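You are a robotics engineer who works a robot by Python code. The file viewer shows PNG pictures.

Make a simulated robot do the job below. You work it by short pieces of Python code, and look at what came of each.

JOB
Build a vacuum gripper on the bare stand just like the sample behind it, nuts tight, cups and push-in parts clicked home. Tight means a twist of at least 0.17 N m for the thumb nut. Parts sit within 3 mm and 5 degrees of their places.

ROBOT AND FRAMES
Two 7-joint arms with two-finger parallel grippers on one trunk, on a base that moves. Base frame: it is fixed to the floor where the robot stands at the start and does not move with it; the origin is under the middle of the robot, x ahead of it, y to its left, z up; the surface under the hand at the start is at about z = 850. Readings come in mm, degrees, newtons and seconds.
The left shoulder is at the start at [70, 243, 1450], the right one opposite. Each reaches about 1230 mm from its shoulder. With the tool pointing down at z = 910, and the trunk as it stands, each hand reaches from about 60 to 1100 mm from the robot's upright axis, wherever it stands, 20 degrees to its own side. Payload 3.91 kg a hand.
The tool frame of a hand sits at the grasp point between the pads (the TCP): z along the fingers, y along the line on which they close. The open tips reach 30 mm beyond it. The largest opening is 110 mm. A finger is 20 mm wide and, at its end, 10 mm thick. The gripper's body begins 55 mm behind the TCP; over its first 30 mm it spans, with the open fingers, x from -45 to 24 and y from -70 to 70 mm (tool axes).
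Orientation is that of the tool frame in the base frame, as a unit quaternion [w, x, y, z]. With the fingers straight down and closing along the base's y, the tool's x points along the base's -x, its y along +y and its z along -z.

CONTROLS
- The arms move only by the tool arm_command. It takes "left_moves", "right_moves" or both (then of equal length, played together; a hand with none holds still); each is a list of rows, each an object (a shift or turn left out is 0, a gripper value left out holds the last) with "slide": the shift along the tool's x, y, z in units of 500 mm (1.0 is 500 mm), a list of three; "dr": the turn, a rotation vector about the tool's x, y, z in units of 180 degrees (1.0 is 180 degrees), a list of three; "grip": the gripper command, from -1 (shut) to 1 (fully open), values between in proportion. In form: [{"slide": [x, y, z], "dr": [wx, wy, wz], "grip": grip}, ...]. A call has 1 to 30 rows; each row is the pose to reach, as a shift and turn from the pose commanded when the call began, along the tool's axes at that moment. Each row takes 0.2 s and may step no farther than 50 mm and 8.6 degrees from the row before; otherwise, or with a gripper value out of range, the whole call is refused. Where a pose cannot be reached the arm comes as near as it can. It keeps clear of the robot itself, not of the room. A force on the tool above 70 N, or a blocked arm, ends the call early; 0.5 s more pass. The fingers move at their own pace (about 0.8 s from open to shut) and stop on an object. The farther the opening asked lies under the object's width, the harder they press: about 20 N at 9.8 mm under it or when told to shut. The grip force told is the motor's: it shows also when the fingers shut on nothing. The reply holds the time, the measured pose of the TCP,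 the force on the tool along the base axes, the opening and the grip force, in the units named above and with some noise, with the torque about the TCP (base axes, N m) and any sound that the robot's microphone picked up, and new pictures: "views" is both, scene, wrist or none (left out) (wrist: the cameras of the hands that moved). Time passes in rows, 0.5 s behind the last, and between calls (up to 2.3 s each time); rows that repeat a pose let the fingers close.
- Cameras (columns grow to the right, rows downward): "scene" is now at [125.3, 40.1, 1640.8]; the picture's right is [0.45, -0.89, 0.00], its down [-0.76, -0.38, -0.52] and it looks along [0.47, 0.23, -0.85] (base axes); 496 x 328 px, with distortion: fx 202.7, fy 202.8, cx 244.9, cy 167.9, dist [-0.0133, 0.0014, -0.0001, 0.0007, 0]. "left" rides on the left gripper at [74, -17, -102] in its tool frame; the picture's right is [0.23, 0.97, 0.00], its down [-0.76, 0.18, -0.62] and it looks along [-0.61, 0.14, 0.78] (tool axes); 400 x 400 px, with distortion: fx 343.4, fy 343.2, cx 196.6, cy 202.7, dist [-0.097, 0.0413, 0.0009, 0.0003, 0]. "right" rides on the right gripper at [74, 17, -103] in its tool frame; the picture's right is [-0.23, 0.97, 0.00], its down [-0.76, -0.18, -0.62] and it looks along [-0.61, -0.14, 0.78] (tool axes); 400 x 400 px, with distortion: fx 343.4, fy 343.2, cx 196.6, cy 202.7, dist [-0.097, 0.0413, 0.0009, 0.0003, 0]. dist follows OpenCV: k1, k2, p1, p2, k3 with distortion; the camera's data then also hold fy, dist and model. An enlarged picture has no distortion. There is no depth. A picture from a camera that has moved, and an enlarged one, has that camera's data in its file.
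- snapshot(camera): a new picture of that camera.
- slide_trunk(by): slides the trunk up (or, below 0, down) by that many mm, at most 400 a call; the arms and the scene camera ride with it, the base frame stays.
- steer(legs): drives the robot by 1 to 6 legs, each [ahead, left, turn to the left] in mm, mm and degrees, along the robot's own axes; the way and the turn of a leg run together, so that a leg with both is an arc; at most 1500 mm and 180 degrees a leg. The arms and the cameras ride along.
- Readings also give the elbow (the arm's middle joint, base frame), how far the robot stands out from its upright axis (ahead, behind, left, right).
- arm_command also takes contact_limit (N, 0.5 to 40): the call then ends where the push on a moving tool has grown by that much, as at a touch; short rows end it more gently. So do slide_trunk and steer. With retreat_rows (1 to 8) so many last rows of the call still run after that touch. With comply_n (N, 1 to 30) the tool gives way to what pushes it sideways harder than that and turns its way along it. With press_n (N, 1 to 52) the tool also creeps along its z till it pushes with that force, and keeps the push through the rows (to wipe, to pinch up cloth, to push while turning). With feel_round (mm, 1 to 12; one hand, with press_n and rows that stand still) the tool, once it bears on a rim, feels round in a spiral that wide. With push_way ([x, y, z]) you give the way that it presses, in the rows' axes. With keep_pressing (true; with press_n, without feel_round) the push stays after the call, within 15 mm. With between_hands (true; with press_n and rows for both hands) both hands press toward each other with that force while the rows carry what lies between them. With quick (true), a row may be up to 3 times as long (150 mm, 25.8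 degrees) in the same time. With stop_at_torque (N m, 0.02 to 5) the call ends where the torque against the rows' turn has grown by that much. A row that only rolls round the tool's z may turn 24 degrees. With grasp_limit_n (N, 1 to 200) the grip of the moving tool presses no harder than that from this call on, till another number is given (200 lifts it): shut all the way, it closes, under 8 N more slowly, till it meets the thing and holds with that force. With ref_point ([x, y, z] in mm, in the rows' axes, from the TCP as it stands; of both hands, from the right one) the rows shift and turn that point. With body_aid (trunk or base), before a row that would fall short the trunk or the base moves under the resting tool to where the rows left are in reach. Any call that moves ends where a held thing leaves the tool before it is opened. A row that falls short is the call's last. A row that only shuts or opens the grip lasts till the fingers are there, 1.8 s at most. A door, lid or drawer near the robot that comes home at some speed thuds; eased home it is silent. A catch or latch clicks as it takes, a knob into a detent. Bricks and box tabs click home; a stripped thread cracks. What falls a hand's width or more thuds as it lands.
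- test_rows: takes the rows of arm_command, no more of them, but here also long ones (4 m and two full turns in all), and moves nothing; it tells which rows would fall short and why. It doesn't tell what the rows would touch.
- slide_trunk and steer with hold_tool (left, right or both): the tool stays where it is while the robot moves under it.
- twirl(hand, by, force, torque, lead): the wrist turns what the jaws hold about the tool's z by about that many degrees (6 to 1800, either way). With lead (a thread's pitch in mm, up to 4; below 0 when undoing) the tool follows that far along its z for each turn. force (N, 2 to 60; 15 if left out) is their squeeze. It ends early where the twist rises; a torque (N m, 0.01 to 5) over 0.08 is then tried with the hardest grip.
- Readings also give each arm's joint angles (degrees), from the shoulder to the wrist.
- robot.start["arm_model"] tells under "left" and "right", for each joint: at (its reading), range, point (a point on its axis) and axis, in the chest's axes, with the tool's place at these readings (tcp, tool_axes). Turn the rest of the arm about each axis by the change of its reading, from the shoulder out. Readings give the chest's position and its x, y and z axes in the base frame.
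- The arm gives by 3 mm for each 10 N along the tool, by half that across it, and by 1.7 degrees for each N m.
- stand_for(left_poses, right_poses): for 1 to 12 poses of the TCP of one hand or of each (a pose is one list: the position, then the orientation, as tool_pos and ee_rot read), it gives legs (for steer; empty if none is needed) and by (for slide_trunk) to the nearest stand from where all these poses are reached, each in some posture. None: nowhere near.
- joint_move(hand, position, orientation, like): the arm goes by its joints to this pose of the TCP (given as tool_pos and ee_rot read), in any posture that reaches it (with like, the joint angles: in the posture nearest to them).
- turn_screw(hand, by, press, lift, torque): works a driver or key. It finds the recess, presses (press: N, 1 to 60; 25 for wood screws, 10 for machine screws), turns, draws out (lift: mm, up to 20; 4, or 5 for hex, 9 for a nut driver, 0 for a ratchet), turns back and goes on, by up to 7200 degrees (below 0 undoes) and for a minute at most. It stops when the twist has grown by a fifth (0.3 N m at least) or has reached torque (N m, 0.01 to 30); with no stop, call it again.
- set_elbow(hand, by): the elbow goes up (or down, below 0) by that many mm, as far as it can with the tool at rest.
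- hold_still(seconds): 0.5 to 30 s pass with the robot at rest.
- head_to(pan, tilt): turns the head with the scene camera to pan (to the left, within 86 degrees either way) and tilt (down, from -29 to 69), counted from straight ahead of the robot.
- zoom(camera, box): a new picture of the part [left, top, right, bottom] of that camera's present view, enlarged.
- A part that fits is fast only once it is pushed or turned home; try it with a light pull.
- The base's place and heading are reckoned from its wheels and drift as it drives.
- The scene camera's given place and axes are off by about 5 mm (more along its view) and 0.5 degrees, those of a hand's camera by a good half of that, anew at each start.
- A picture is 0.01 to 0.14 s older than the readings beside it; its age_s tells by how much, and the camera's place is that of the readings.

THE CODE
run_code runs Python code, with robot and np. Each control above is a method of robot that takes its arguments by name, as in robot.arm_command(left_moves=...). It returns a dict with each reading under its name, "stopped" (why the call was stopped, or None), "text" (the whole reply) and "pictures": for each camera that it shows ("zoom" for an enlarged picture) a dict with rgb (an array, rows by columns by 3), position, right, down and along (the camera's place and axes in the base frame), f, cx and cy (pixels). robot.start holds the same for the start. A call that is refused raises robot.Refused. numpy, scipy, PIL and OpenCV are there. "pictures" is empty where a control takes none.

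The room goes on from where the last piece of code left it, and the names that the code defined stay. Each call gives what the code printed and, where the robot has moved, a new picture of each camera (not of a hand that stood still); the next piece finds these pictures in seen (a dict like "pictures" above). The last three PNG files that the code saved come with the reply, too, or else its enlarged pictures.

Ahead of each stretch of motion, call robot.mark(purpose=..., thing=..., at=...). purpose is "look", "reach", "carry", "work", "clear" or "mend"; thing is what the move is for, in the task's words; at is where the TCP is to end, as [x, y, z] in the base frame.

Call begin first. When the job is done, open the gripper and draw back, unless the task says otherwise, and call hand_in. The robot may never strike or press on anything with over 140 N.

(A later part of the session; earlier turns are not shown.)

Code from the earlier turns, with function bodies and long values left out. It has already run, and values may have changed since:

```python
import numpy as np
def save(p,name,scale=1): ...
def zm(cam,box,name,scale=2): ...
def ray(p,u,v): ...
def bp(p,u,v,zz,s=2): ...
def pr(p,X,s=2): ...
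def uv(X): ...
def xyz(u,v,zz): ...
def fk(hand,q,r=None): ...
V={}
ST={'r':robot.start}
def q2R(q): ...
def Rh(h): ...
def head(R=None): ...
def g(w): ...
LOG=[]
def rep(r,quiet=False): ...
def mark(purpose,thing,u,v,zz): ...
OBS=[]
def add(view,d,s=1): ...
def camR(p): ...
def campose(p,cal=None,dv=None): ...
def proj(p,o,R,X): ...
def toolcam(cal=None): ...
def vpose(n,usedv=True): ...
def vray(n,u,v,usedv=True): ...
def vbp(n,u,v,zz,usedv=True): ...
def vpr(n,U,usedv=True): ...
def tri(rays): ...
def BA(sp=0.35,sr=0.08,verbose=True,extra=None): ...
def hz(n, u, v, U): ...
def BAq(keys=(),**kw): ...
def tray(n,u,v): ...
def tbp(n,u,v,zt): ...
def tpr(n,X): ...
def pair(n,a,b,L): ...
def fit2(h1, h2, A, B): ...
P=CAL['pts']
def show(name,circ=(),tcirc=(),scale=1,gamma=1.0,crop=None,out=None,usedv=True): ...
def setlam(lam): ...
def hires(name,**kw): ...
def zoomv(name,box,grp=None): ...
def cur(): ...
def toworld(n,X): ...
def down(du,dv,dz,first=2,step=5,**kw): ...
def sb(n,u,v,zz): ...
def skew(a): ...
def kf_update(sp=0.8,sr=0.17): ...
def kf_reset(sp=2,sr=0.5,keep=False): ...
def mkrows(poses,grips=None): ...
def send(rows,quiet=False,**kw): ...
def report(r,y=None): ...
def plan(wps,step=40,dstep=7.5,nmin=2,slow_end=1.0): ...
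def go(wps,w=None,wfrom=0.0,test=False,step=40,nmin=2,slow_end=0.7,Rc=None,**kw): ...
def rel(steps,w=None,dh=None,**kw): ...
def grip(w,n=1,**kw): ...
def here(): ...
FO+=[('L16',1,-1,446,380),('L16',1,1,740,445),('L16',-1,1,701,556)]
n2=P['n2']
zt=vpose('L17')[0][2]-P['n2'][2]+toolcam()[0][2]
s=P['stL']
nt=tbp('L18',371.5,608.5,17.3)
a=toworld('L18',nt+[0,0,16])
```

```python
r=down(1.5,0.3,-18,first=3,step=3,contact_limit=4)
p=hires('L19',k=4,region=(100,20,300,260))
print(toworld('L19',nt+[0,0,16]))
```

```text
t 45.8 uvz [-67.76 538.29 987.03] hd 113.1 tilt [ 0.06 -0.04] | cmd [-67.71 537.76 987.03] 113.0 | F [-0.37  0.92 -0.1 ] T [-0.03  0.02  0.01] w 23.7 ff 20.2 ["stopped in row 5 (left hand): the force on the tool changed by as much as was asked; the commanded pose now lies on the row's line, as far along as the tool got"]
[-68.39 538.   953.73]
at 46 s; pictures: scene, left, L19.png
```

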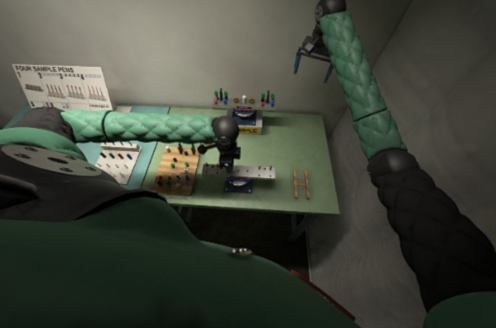

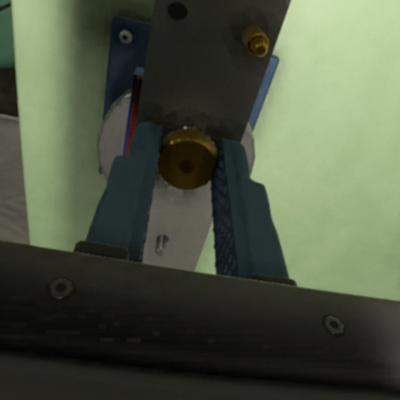

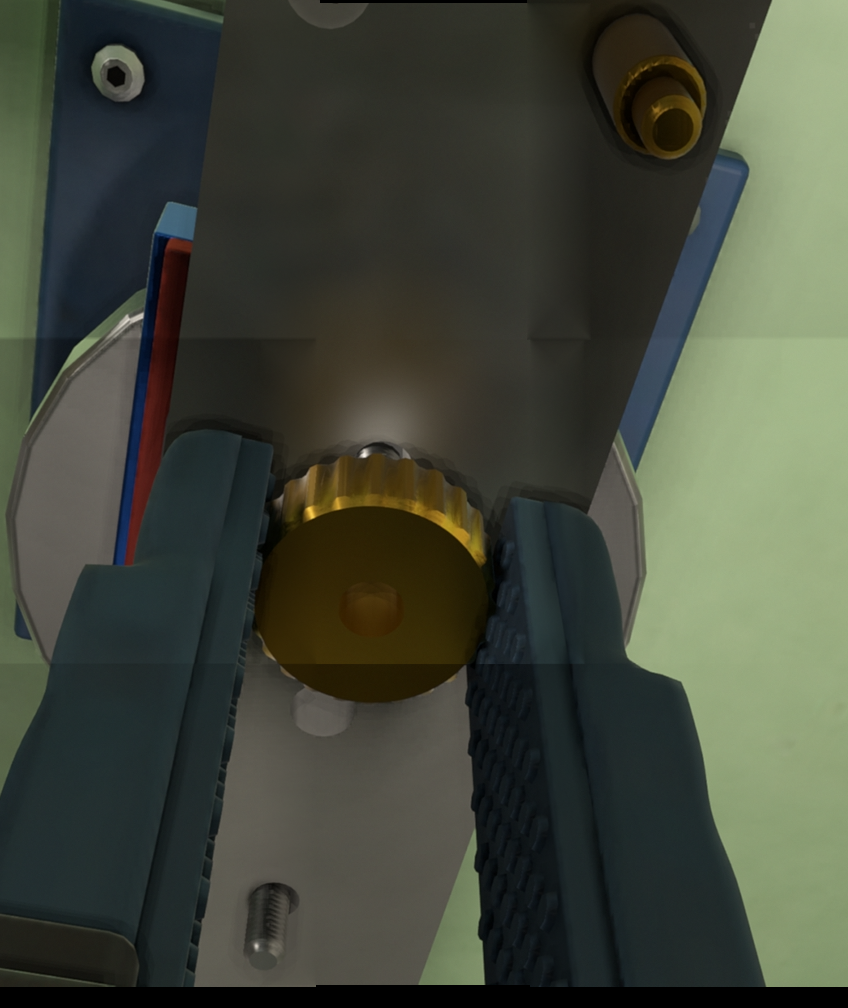

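```python
add('L19',dict(scFL=(116,75.5),stR=(263.5,959),M2=(672,130.5)))
BAq(('L18','L19','stL','stR','M2'),sp=0.7,sr=0.05)
nt=tbp('L19',371,608.8,17.3);print(nt,ST['diff'])
a=toworld('L19',nt+[0,0,16]);print(a,P['stL']-a, 'axis',toworld('L19',[0,0,33]))
p=zm('scene',[213,150,263,190],'sv')
```

```text
L1 rms px 0.65 [('barFL', array([-1.4,  2.3]))]
L18 rms px 0.24 []
L19 rms px 0.30 []
cost 26.192579605813734 left [ 0.48  3.71  2.51 -0.06 -0.01 -0.12] [0.54 0.35 1.21 0.11 0.1  0.09] 
scene [-0.17  0.8  -4.18 -0.17  0.29 -0.24] fing [ 9.78  1.04 29.8 ]
L18 [ 0.55 -0.33  0.31  0.01  0.   -0.01]
L19 [-0.23 -0.16  0.22 -0.01 -0.01  0.  ]
stL [-68.95 537.47 953.35] [0.44 0.49 1.45]
stR [  2.88 537.33 953.38] [0.45 0.59 1.34]
M2 [-120.33  548.82  981.16] [ 8.62  3.04 29.56]
[ 0.61 -0.31 17.3 ] [ 0.11 -0.76 -0.26]
[-68.27 537.69 953.95] [-0.68 -0.21 -0.6 ] axis [-67.66 538.   954.25]
at 46 s; pictures: sv.png
```

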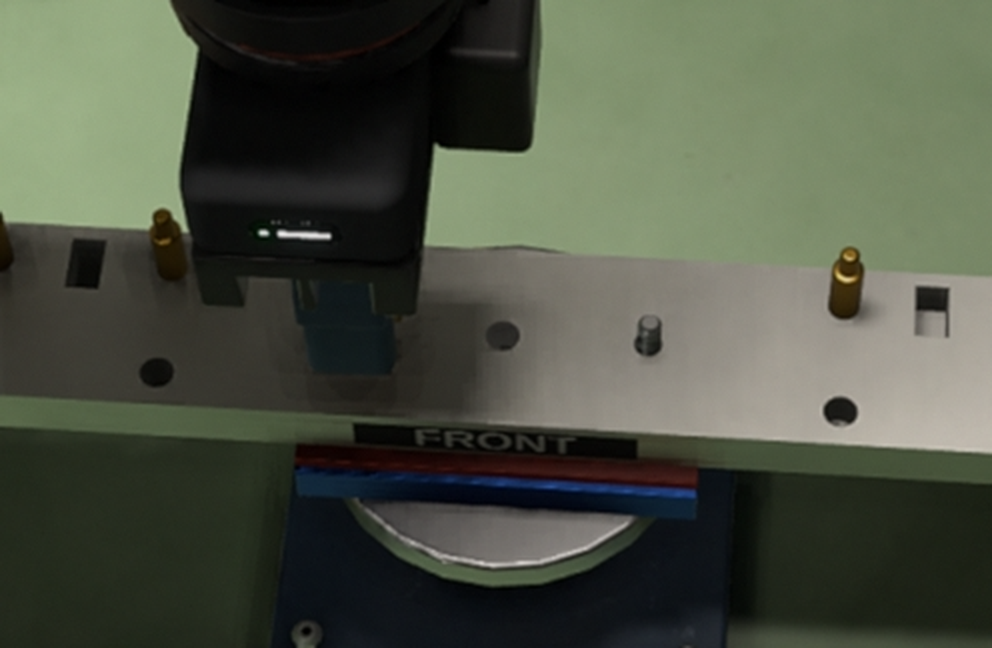

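```python
mark('work','thumb nut',P['stL'][0],P['stL'][1],975)
r=rel([(-0.9,-0.3,0)]*4,press_n=5)
p=hires('L20',k=4,region=(100,20,300,260))
print(toworld('L20',nt+[0,0,16]))
```

```text
t 47.0 uvz [-69.06 538.01 981.02] hd 113.3 tilt [0.27 0.01] | cmd [-68.68 537.55 981.02] 113.1 | F [ 0.02 -0.34 -0.17] T [ 0.01 -0.04 -0.01] w 23.7 ff 20.1 []
[-69.51 537.7  947.72]
at 47 s; pictures: scene, left, L20.png
```

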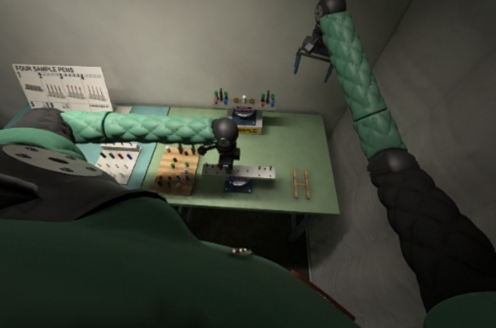

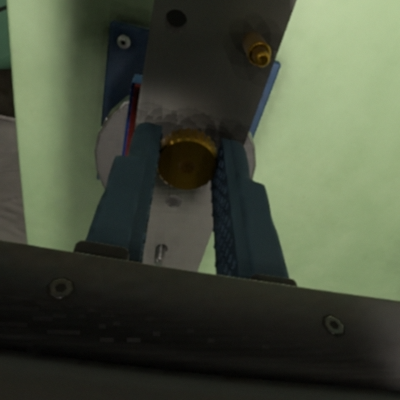

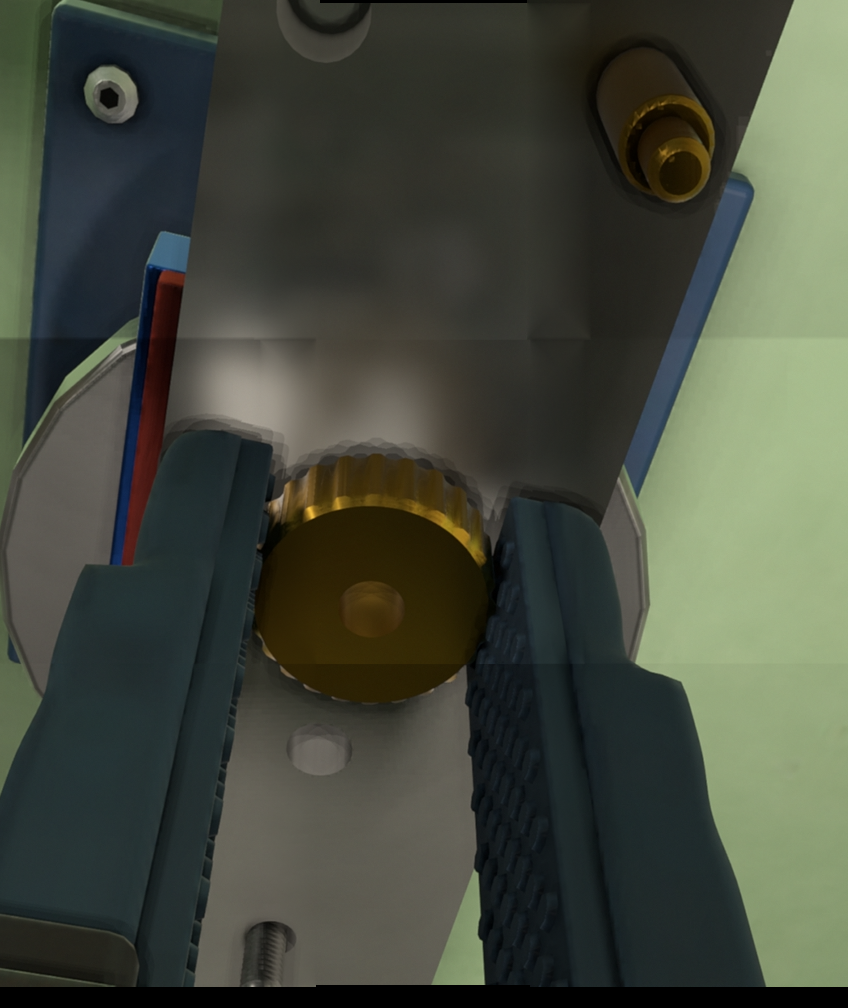

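```python
print([l for l in ST['r']['text'].split('\n') if 'force' in l and 'left' in l])
r=down(0,0,-8,first=2,step=2,contact_limit=4)
print(toworld('L20',nt+[0,0,16])[2]+uv(cur()[0])[2]-981.02)
```

```text
['left_force: [0.6, -0.6, 0.0]', 'left_mean force: [-0.31, -0.15, -0.17]', 'left_finger_force: 20.1']
t 47.9 uvz [-69.61 537.76 980.48] hd 113.3 tilt [ 0.22 -0.11] | cmd [-68.78 537.57 980.48] 113.1 | F [ 1.69 -1.91 -1.3 ] T [ 0.04 -0.03  0.04] w 23.8 ff 20.2 ["stopped in row 2 (left hand): the force on the tool changed by as much as was asked; the commanded pose now lies on the row's line, as far along as the tool got"]
947.1801567866162
at 48 s; pictures: scene
```

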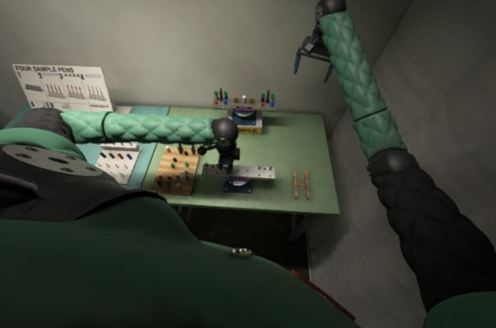

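```python
def twirl(**kw):
    r=robot.twirl(hand='left',**kw);ST['r']=r;LOG.append({k:v for k,v in r.items() if k!='pictures'});kf_reset();report(r);return r
r=twirl(by=720,force=12,torque=0.25,lead=1.0)
p=hires('L21',k=4,region=(60,20,340,260))
```

```text
t 92.8 uvz [-68.99 536.99 980.47] hd 112.1 tilt [-0.15  0.47] | cmd [-68.99 536.99 980.47] 112.1 | F [-0.29  0.8  -0.42] T [ 0.01 -0.01 -0.02] w 37.5 ff 0.0 ['fingers rolled: 720.0', 'strokes: 6']
at 93 s; pictures: scene, left, L21.png
```

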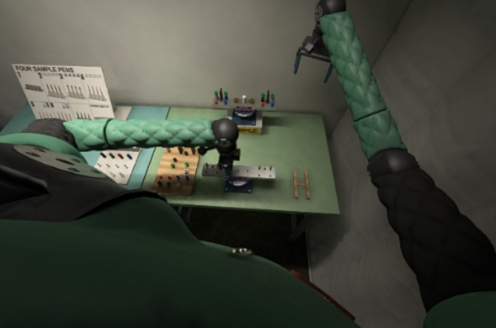

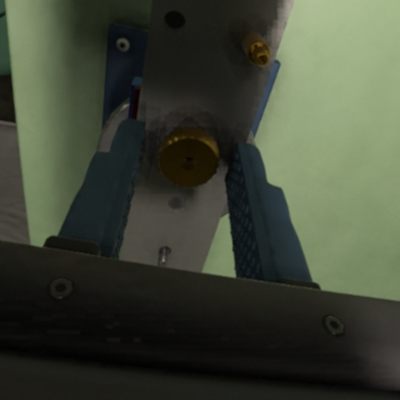

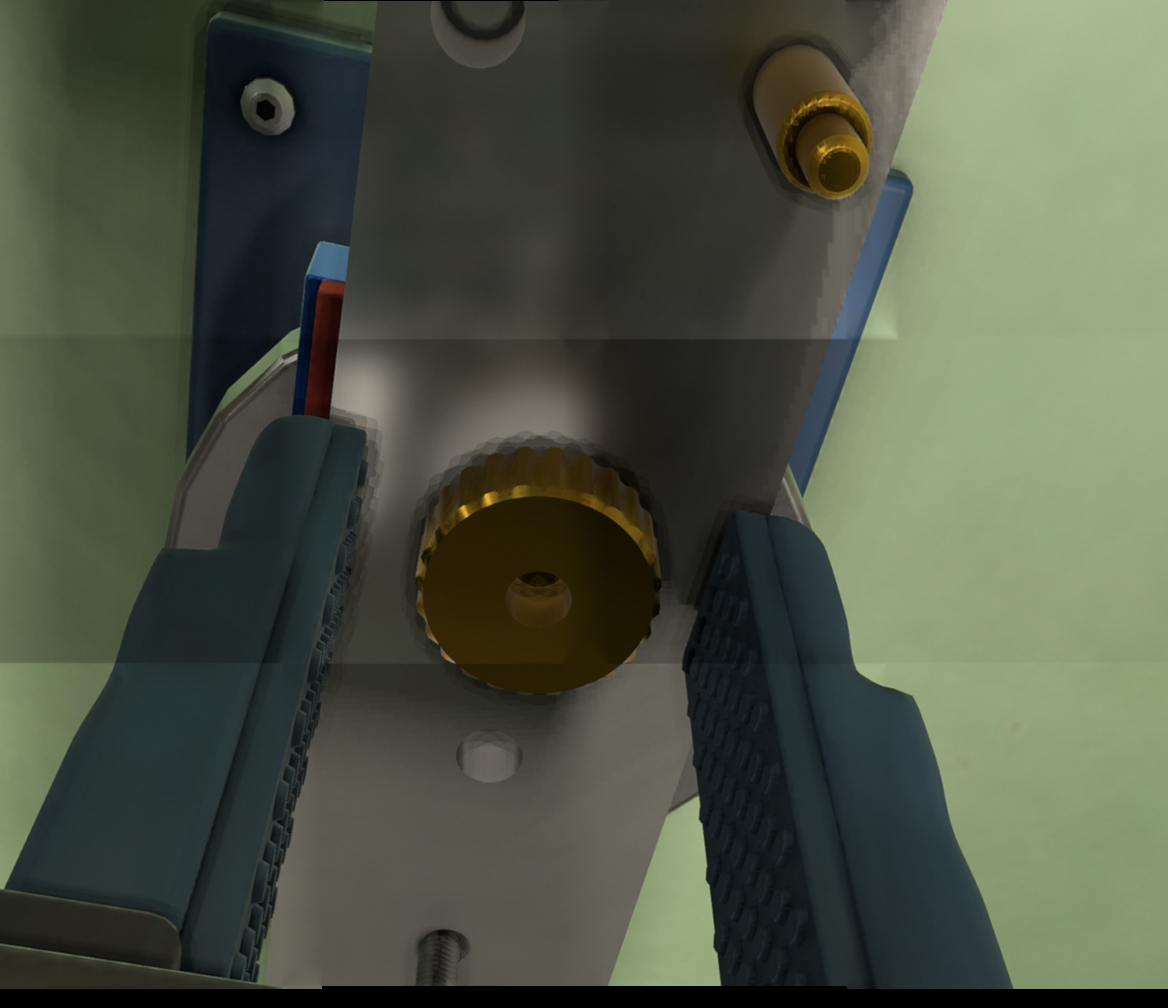

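```python
add('L20',dict(scFL=(109,97),M2=(680,172)))
add('L21',dict(scFL=(265.5,110),M2=(839,170)))
BAq(('L20','L21','stL','M2'),sp=0.7,sr=0.05)
print(hz('L20',373,609,P['stL']),hz('L21',538.5,599.5,P['stL']))
print(toworld('L21',[0,0,20]))
for n,c in (('L20',(319.5,749)),('L21',(489.5,757))): print(vbp(n,*c,941.3))
print(ST['r']['text'])
```

```text
L1 rms px 0.65 [('barFL', array([-1.3,  2.3]))]
L20 rms px 0.45 []
L21 rms px 0.12 []
cost 27.508133093638193 left [ 0.45  3.73  2.49 -0.05  0.   -0.12] [0.54 0.34 1.2  0.1  0.1  0.09] 
scene [ 0.06  0.62 -4.03 -0.18  0.28 -0.23] fing [ 9.77  1.04 29.8 ]
L20 [-0.34  0.16 -0.27  0.01  0.   -0.01]
L21 [-0.35  0.25 -0.22  0.   -0.    0.  ]
stL [-68.88 537.51 953.4 ] [0.43 0.49 1.44]
M2 [-115.23  554.47  956.83] [2.33 0.94 7.69]
[-68.94 537.84 961.96] [-68.9  537.58 959.16]
[-69.41 536.93 960.26]
[-33.29 538.23 941.3 ]
[-33.13 538.23 941.3 ]
time: 92.8
left_tool_pos: [467.2, 273.5, 981.3]
left_ee_rot: [0.001, 0.559, 0.829, 0.004]
left_force: [0.4, 0.4, -0.4]
left_mean force: [0.62, 0.58, -0.42]
left_torque: [-0.01, -0.01, -0.02]
left_grip_width: 37.5
left_finger_force: 0.0
left_joint angles: [22.9, 60.8, -53.5, 134.4, 51.3, -91.0, -5.0]
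left_elbow: [204.1, 704.4, 1188.5]
right_tool_pos: [878.1, 126.4, 1180.7]
right_ee_rot: [-0.001, 0.0, 1.0, -0.002]
right_force: [0.3, -0.1, 1.5]
right_mean force: [-0.19, -0.3, -0.04]
right_torque: [0.0, 0.02, 0.01]
right_grip_width: 110.0
right_finger_force: 0.1
right_joint angles: [57.5, -1.7, -42.8, 73.4, 38.6, -116.4, 47.5]
right_elbow: [540.5, -201.4, 1181.4]
trunk travel left (down, up): [-893.0, 47.0]
robot x, y, heading: [0.6, 1.4, -0.2]
stands out: [946.0, 270.0, 795.0, 316.0]
chest position: [13.3, 5.4, 1448.4]
chest axes: [[1.0, 0.0, -0.0087], [0.0, 1.0, -0.0039], [0.0087, 0.0039, 1.0]]
head pan, tilt: [26.6, 58.1]
fingers rolled: 720.0
strokes: 6
at 93 s; pictures: none, as the robot has not moved
```

```python
r=twirl(by=1500,force=12,torque=0.25,lead=1.0)
p=hires('L22',k=4,region=(60,20,340,260))
```

```text
t 159.4 uvz [-68.86 537.61 982.05] hd 36.7 tilt [0.15 1.02] | cmd [-68.86 537.61 982.05] 36.7 | F [ 0.46  0.03 -0.27] T [-0.03  0.02  0.02] w 36.7 ff 0.2 ['fingers rolled: 935.0', 'strokes: 8', 'stopped: the twist at the wrist rose to the torque asked for']
at 159 s; pictures: scene, left, L22.png
```

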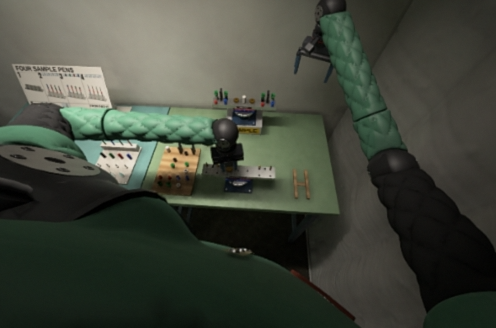

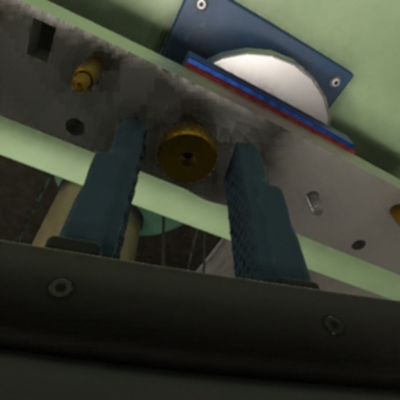

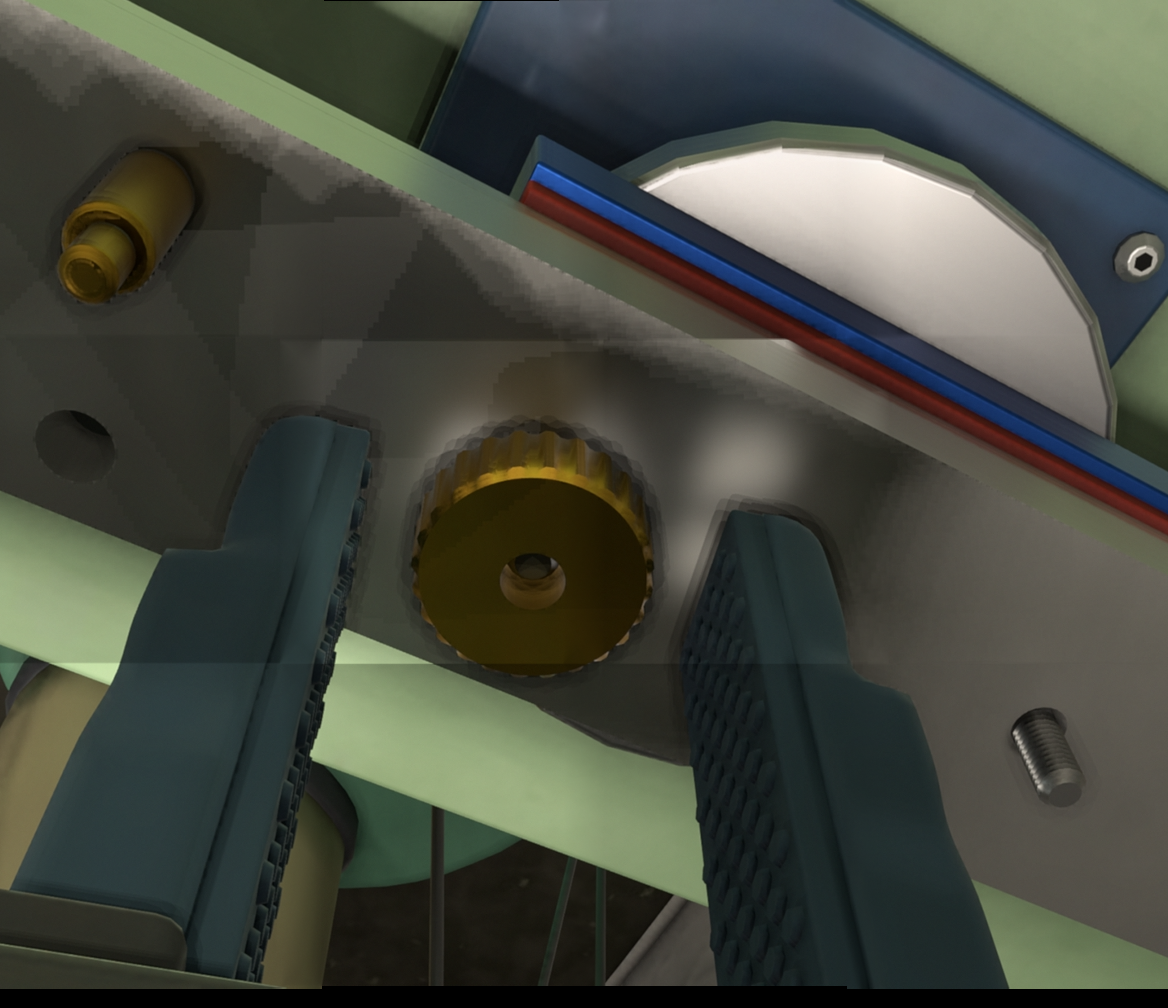

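```python
add('L22',dict(scBR=(1143,261),stR=(1064,794),M2=(84,277)))
BAq(('L22','stL','stR','M2','scBR','n1'),sp=0.7,sr=0.05)
print(hz('L22',532.7,581.5,P['stL']))
print(vbp('L22',74.5,445.5,941.3),hz('L22',1040,724,P['stR']))
zm('scene',[205,150,265,195],'sv')
```

```text
L1 rms px 0.65 [('barFL', array([-1.4,  2.3]))]
L22 rms px 0.26 []
cost 29.451659277376134 left [ 0.33  3.85  2.67 -0.02  0.   -0.11] [0.45 0.32 1.13 0.1  0.09 0.08] 
scene [ 0.44  0.59 -3.86 -0.18  0.27 -0.23] fing [ 9.75  0.97 29.78]
L22 [-0.2  -0.13 -0.84  0.    0.    0.  ]
stL [-68.7  537.58 953.11] [0.34 0.41 1.33]
stR [  3.18 537.42 953.17] [0.33 0.46 1.2 ]
scBR [ 17.26 582.51 859.95] [0.43 0.48 1.4 ]
n1 [-198.63  725.88  865.1 ] [0.92 0.6  1.77]
M2 [-117.32  552.21  966.7 ] [0.33 0.39 1.23]
[-68.77 537.55 957.27]
[-117.35  522.02  941.3 ] [  3.71 538.25 939.58]
at 159 s; pictures: sv.png
```

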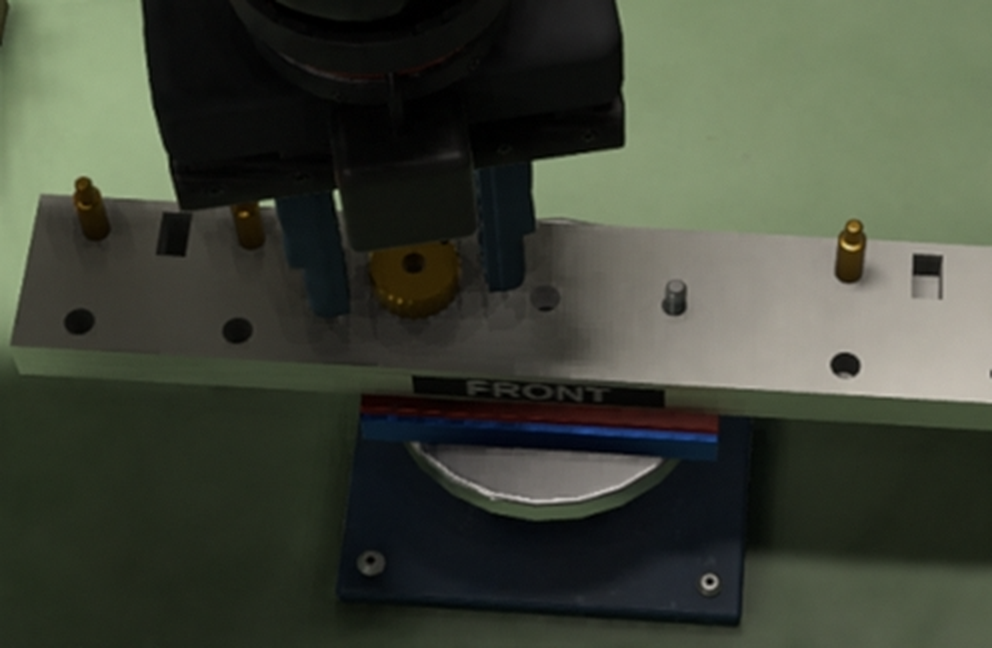

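```python
u0,v0,z0,h0=here();n1=P['n1']
mark('reach','second thumb nut',n1[0],n1[1],884)
r=go([(u0,v0,z0+24,h0),(-100,590,1012,62),(n1[0]+6,n1[1]-8,950,110),(n1[0],n1[1],905,113)],w=40)
p=hires('L23',k=3)
```

```text
t 162.8 uvz [-198.61  725.25  903.16] hd 112.9 tilt [ 0.03 -0.08] | cmd [-198.54  725.52  903.81] 113.0 | F [-0.21 -1.   -0.1 ] T [-0.01  0.02  0.01] w 39.5 ff 0.1 []
at 163 s; pictures: scene, left, L23.png
```

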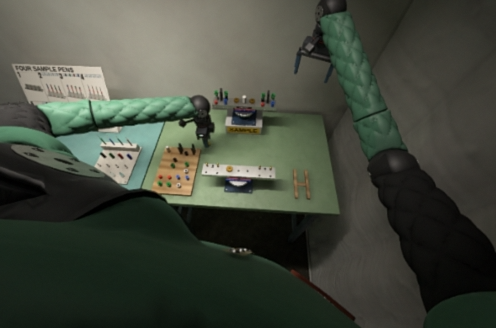

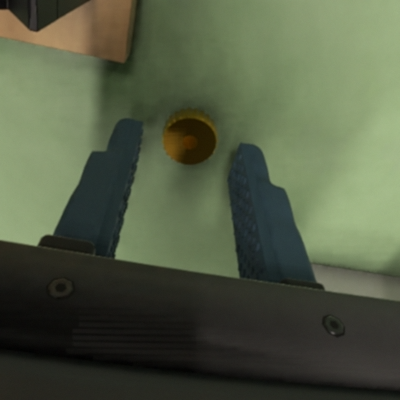

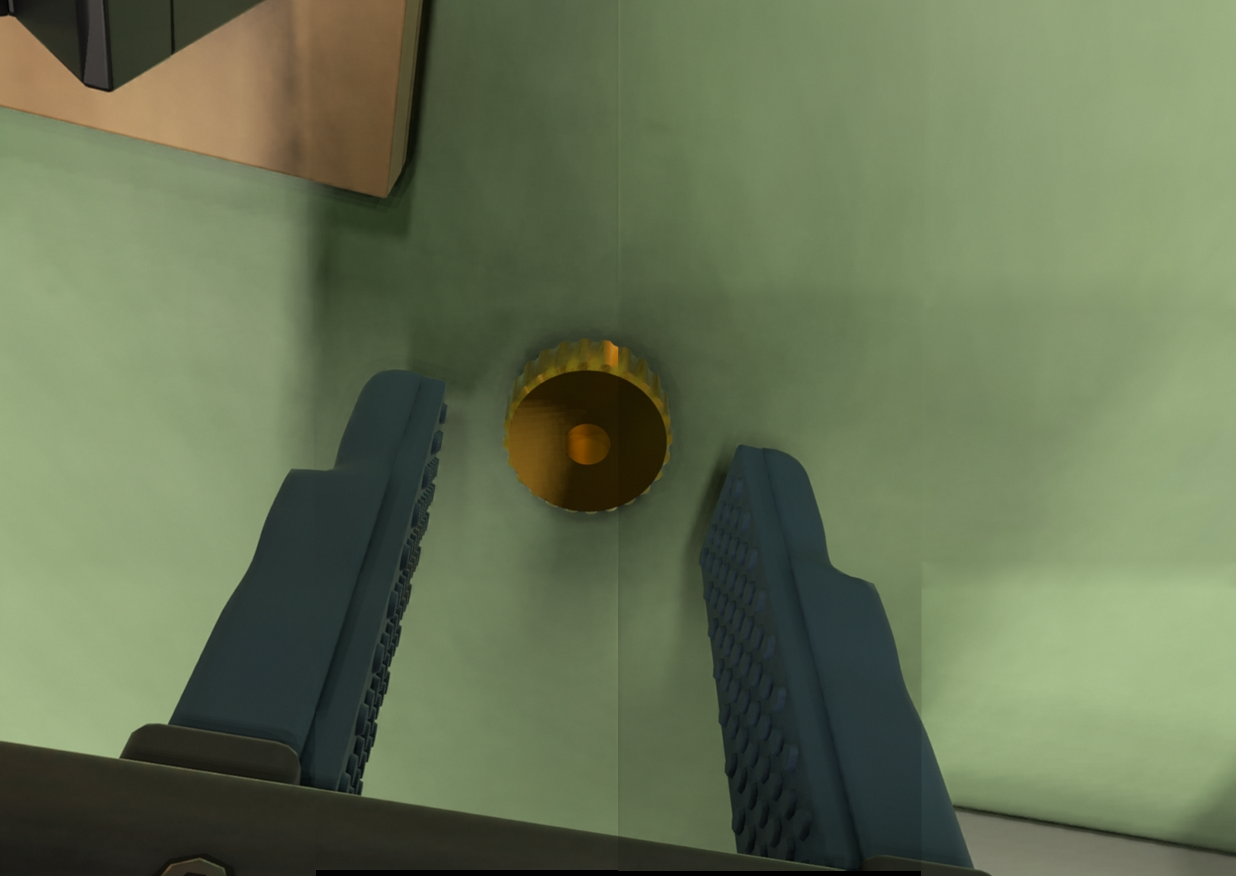

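```python
add('L23',dict(n1=(588,444),bdBR=(386,197)))
BAq(('L23','n1','bdBR'),sp=0.7,sr=0.05)
p=zm('scene',[198,145,280,195],'bar3');p['cam']='scene';V['s_bar3']=p
n1=P['n1'];zt1=884-n1[2]
r=go([(n1[0],n1[1],884,113)],step=20)
r=grip(0)
p=hires('L24',k=4,region=(100,90,290,230),show=False);zt1=uv(cur()[0])[2]-n1[2];print(zt1)
s=P['stR']
mark('carry','second thumb nut',s[0],s[1],981)
r=go([(n1[0]+5,n1[1]-4,930,113),(-80,620,1012,113),(s[0]-5,s[1]+4,1012,113),(s[0],s[1],995,113)])
p=hires('L25',k=4,region=(100,0,300,260))
```

```text
L1 rms px 0.66 [('barFL', array([-1.3,  2.3]))]
L23 rms px 0.11 []
cost 29.73788776713726 left [ 0.31  3.84  2.71 -0.02  0.   -0.11] [0.44 0.3  1.13 0.09 0.09 0.08] 
scene [ 0.45  0.62 -3.8  -0.18  0.27 -0.24] fing [ 9.75  0.96 29.77]
L23 [ 0.05  0.01  0.14 -0.   -0.   -0.  ]
n1 [-198.68  726.09  864.69] [0.61 0.49 1.42]
bdBR [-227.44  692.96  864.02] [0.53 0.48 1.43]
t 163.8 uvz [-199.88  725.79  884.51] hd 112.8 tilt [-0.06 -0.01] | cmd [-199.1  726.   884.2] 113.0 | F [-0.04 -0.09  0.  ] T [ 0.    0.   -0.02] w 39.5 ff 0.1 []
t 164.8 uvz [-199.91  725.67  884.82] hd 112.8 tilt [-0.02 -0.1 ] | cmd [-199.3   725.92  884.36] 112.9 | F [-0.   0.2  0.2] T [ 0.03 -0.01 -0.02] w 24.0 ff 20.3 []
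20.13392639340691
t 167.6 uvz [  4.92 537.56 994.25] hd 112.9 tilt [ 0.03 -0.1 ] | cmd [  3.81 537.5  994.72] 113.0 | F [-0.18  0.08  0.2 ] T [-0.02  0.02 -0.02] w 24.0 ff 19.5 []
at 168 s; pictures: scene, left, bar3.png, L25.png
```

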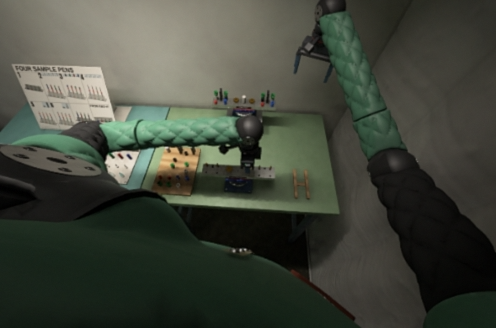

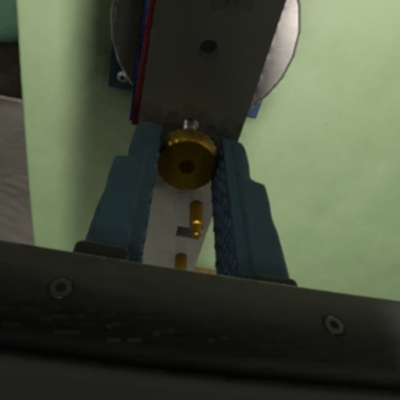

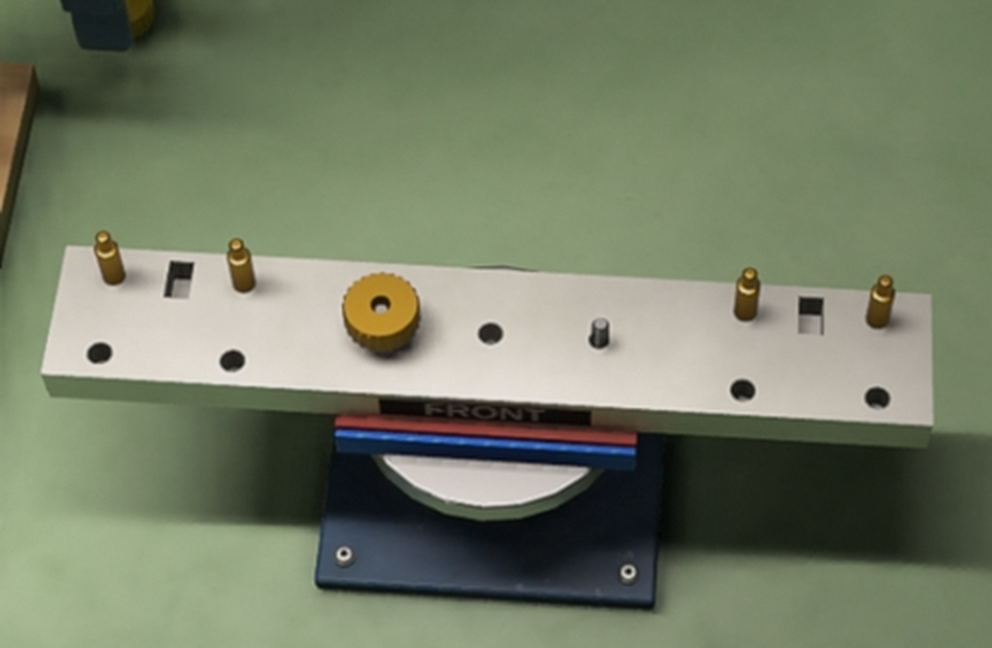

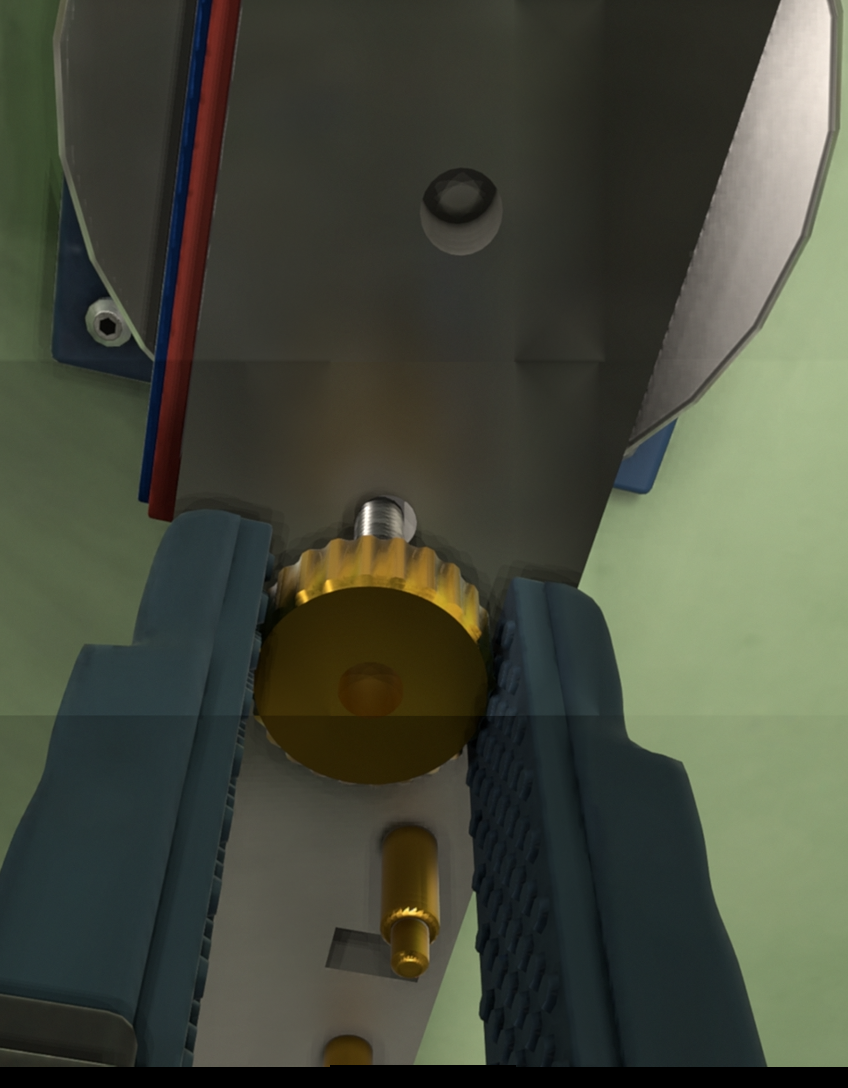

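```python
OBS[:]=[(o[0],'M2old')+o[2:] if (o[1]=='M2' and o[0]!='L22') else o for o in OBS]
add('s_bar3',dict(M1=(102,235),M2=(236,243),M3=(750,272),M4=(886,280),G1=(99,352.5),G2=(232,360),GC=(490,333.5),G3=(742.5,390),G4=(877,397.5),stR=(601,322),scFL=(343.5,554),scFR=(628,572),nutL=(380,304)),2)
add('L22',dict(G2=(74.5,445.5),nutL=(532.7,581.5)))
add('L25',dict(scFR=(107.5,326),GC=(461.5,211),M3=(409.5,967)))
BAq(('L25','s_bar3','stR','M2','M3','GC','G2','nutL'),sp=0.7,sr=0.05)
nt=tbp('L25',370.5,688.5,19.2);print(nt,ST['diff'])
a=toworld('L25',nt+[0,0,16]);print(a,P['stR']-a,toworld('L25',[0,0,33]))
show('L25',circ=[(P['stR']-[0,0,12],3)],tcirc=[(nt,3.1),(nt,12)],gamma=0.6,out='o',crop=(200,450,560,810),scale=2)
```

```text
L1 rms px 0.66 [('barFL', array([-1.3,  2.3]))]
L25 rms px 0.12 []
s_bar3 rms px 0.18 []
cost 29.666824447054644 left [ 0.26  3.8   2.68 -0.03  0.02 -0.12] [0.43 0.31 1.13 0.09 0.09 0.08] 
scene [ 0.56  0.78 -3.88 -0.18  0.25 -0.23] fing [ 9.75  0.96 29.77]
L25 [-0.29  0.49 -0.1   0.    0.   -0.  ]
s_bar3 [-0.07  0.03 -0.01  0.    0.   -0.  ]
stR [  3.18 537.42 953.26] [0.32 0.43 1.19]
M2 [-117.55  551.94  966.15] [0.42 0.48 1.3 ]
M3 [ 50.57 552.05 966.28] [0.57 0.57 1.35]
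G2 [-117.46  522.01  941.36] [0.43 0.47 1.29]
GC [-33.44 537.96 941.19] [0.49 0.47 1.61]
nutL [-68.85 537.42 957.13] [0.37 0.48 1.27]
[-0.58 -0.14 19.2 ] [-0.75  0.22 -0.9 ]
[  4.95 537.28 958.95] [-1.77  0.14 -5.69] [  4.37 537.43 961.15]
at 168 s; pictures: o.png
```

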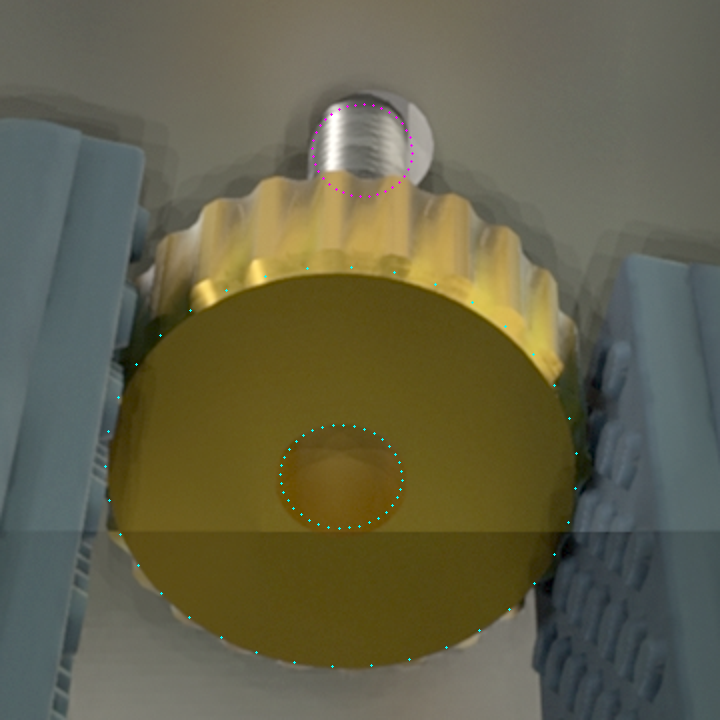

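```python
r=down(-1.3,0.1,-16,first=2,step=3,contact_limit=5)
p=hires('L26',k=4,region=(100,0,300,260))
print(toworld('L26',nt+[0,0,16]))
```

```text
t 169.5 uvz [  2.74 537.97 980.5 ] hd 112.8 tilt [ 0.05 -0.2 ] | cmd [  2.52 537.64 980.51] 113.0 | F [ 2.16 -1.57 -1.5 ] T [-0.04 -0.01 -0.02] w 24.0 ff 20.4 ["stopped in row 6 (left hand): the force on the tool changed by as much as was asked; the commanded pose now lies on the row's line, as far along as the tool got"]
[  3.36 537.7  945.3 ]
at 170 s; pictures: scene, left, L26.png
```

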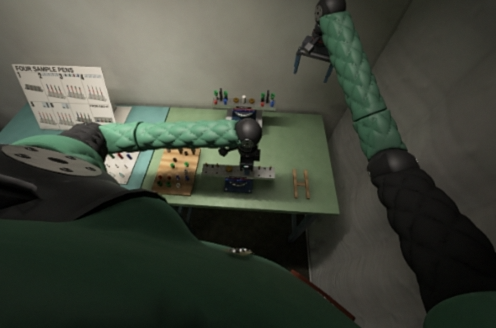

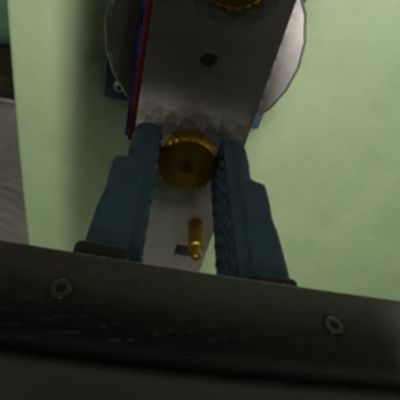

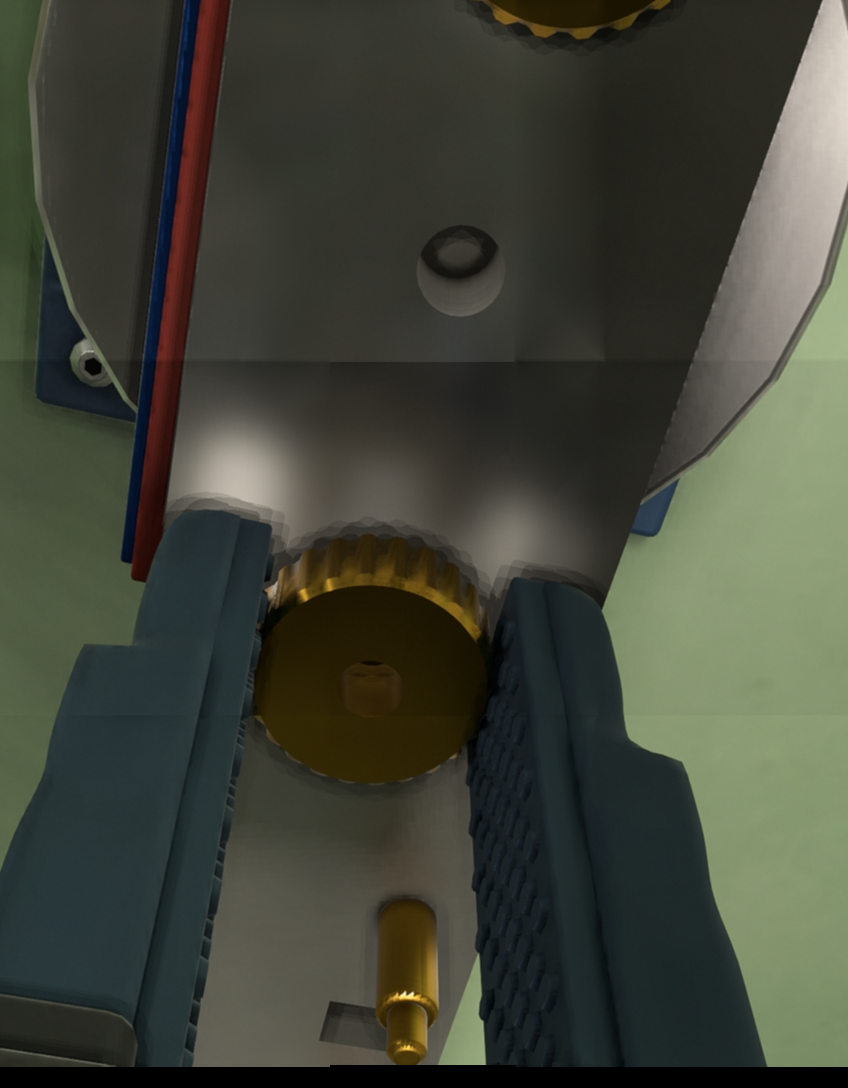

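```python
mark('work','second thumb nut',P['stR'][0],P['stR'][1],977)
r=twirl(by=1800,force=12,torque=0.25,lead=1.0)
p=hires('L27',k=3)
```

```text
t 236.4 uvz [  2.52 537.11 978.51] hd 312.5 tilt [ 0.59 -0.25] | cmd [  2.52 537.11 978.51] 312.5 | F [-0.    0.46 -0.51] T [ 0.01 -0.01 -0.04] w 38.3 ff 0.1 ['fingers rolled: 1240.0', 'strokes: 8']
at 236 s; pictures: scene, left, L27.png
```

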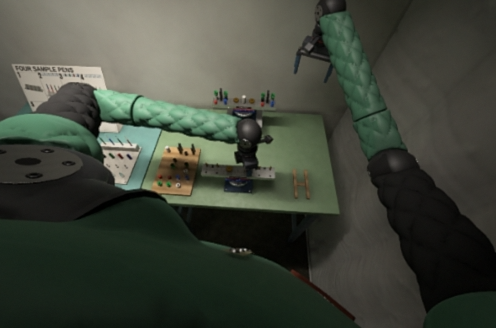

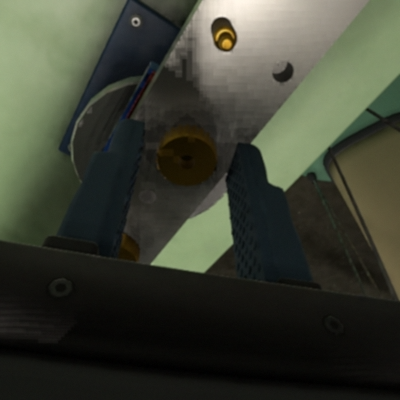

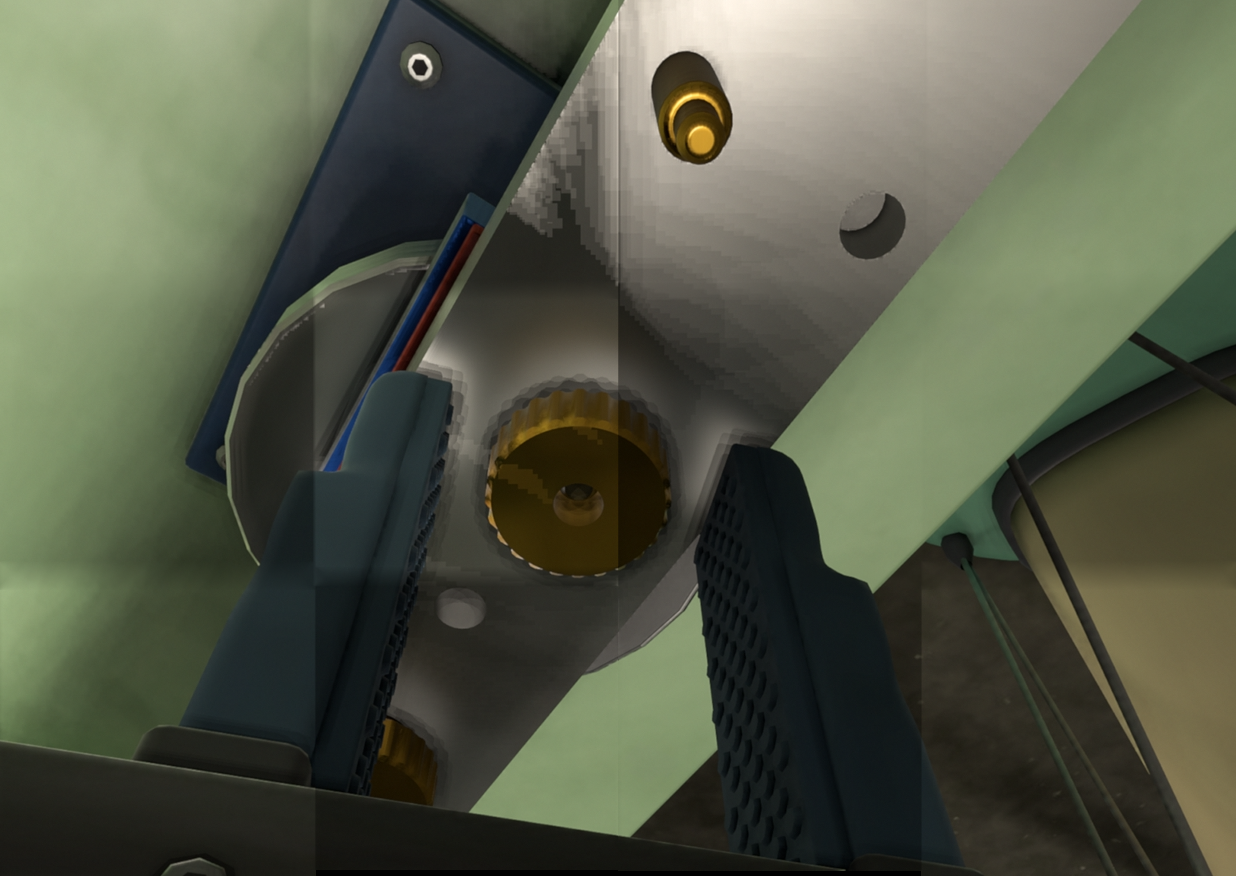

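```python
add('L26',dict(scFR=(91,366),GC=(461,270.5),M3=(405.5,1055)))
add('L27',dict(scBR=(420,67),M3=(700.5,139.5),G3=(872.5,224.5),GC=(461.5,608)))
BAq(('L26','L27','stR','M2','M3','GC','G2','G3'),sp=0.7,sr=0.05)
print(hz('L27',578.5,505,P['stR']),ST['r']['left_joint angles'],uv(ST['r']['left_elbow']))
r=twirl(by=720,force=12,torque=0.25,lead=1.0)
p=hires('L28',k=3)
```

```text
L1 rms px 0.66 [('barFL', array([-1.3,  2.3]))]
L26 rms px 0.54 []
L27 rms px 0.08 []
cost 31.04940293956465 left [ 0.25  3.78  2.69 -0.04  0.02 -0.13] [0.37 0.27 1.08 0.08 0.09 0.08] 
scene [ 0.86  0.92 -3.96 -0.16  0.24 -0.23] fing [ 9.75  0.96 29.77]
L26 [-0.42  0.19  0.04  0.   -0.01  0.01]
L27 [-0.09 -0.02 -0.1  -0.    0.   -0.  ]
stR [  3.24 537.45 953.21] [0.27 0.35 1.12]
M2 [-117.51  551.98  966.15] [0.39 0.41 1.23]
M3 [ 50.66 552.13 966.06] [0.32 0.35 1.13]
G2 [-117.42  522.06  941.33] [0.41 0.4  1.21]
GC [-33.34 538.12 941.2 ] [0.29 0.34 1.18]
G3 [ 50.84 522.16 941.21] [0.36 0.37 1.25]
[  3.22 537.48 958.33] [48.9, 56.7, -81.3, 131.2, 56.0, -84.7, -153.2] [-493.48  558.3  1237.3 ]
t 279.3 uvz [  2.46 538.09 979.24] hd 65.4 tilt [ 0.65 -0.75] | cmd [  2.46 538.09 979.24] 65.4 | F [-0.12 -0.19 -0.58] T [-0.02  0.01 -0.05] w 38.2 ff 0.1 ['fingers rolled: 420.0', 'strokes: 5', 'stopped: the twist at the wrist rose to the torque asked for']
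at 279 s; pictures: scene, left, L28.png
```

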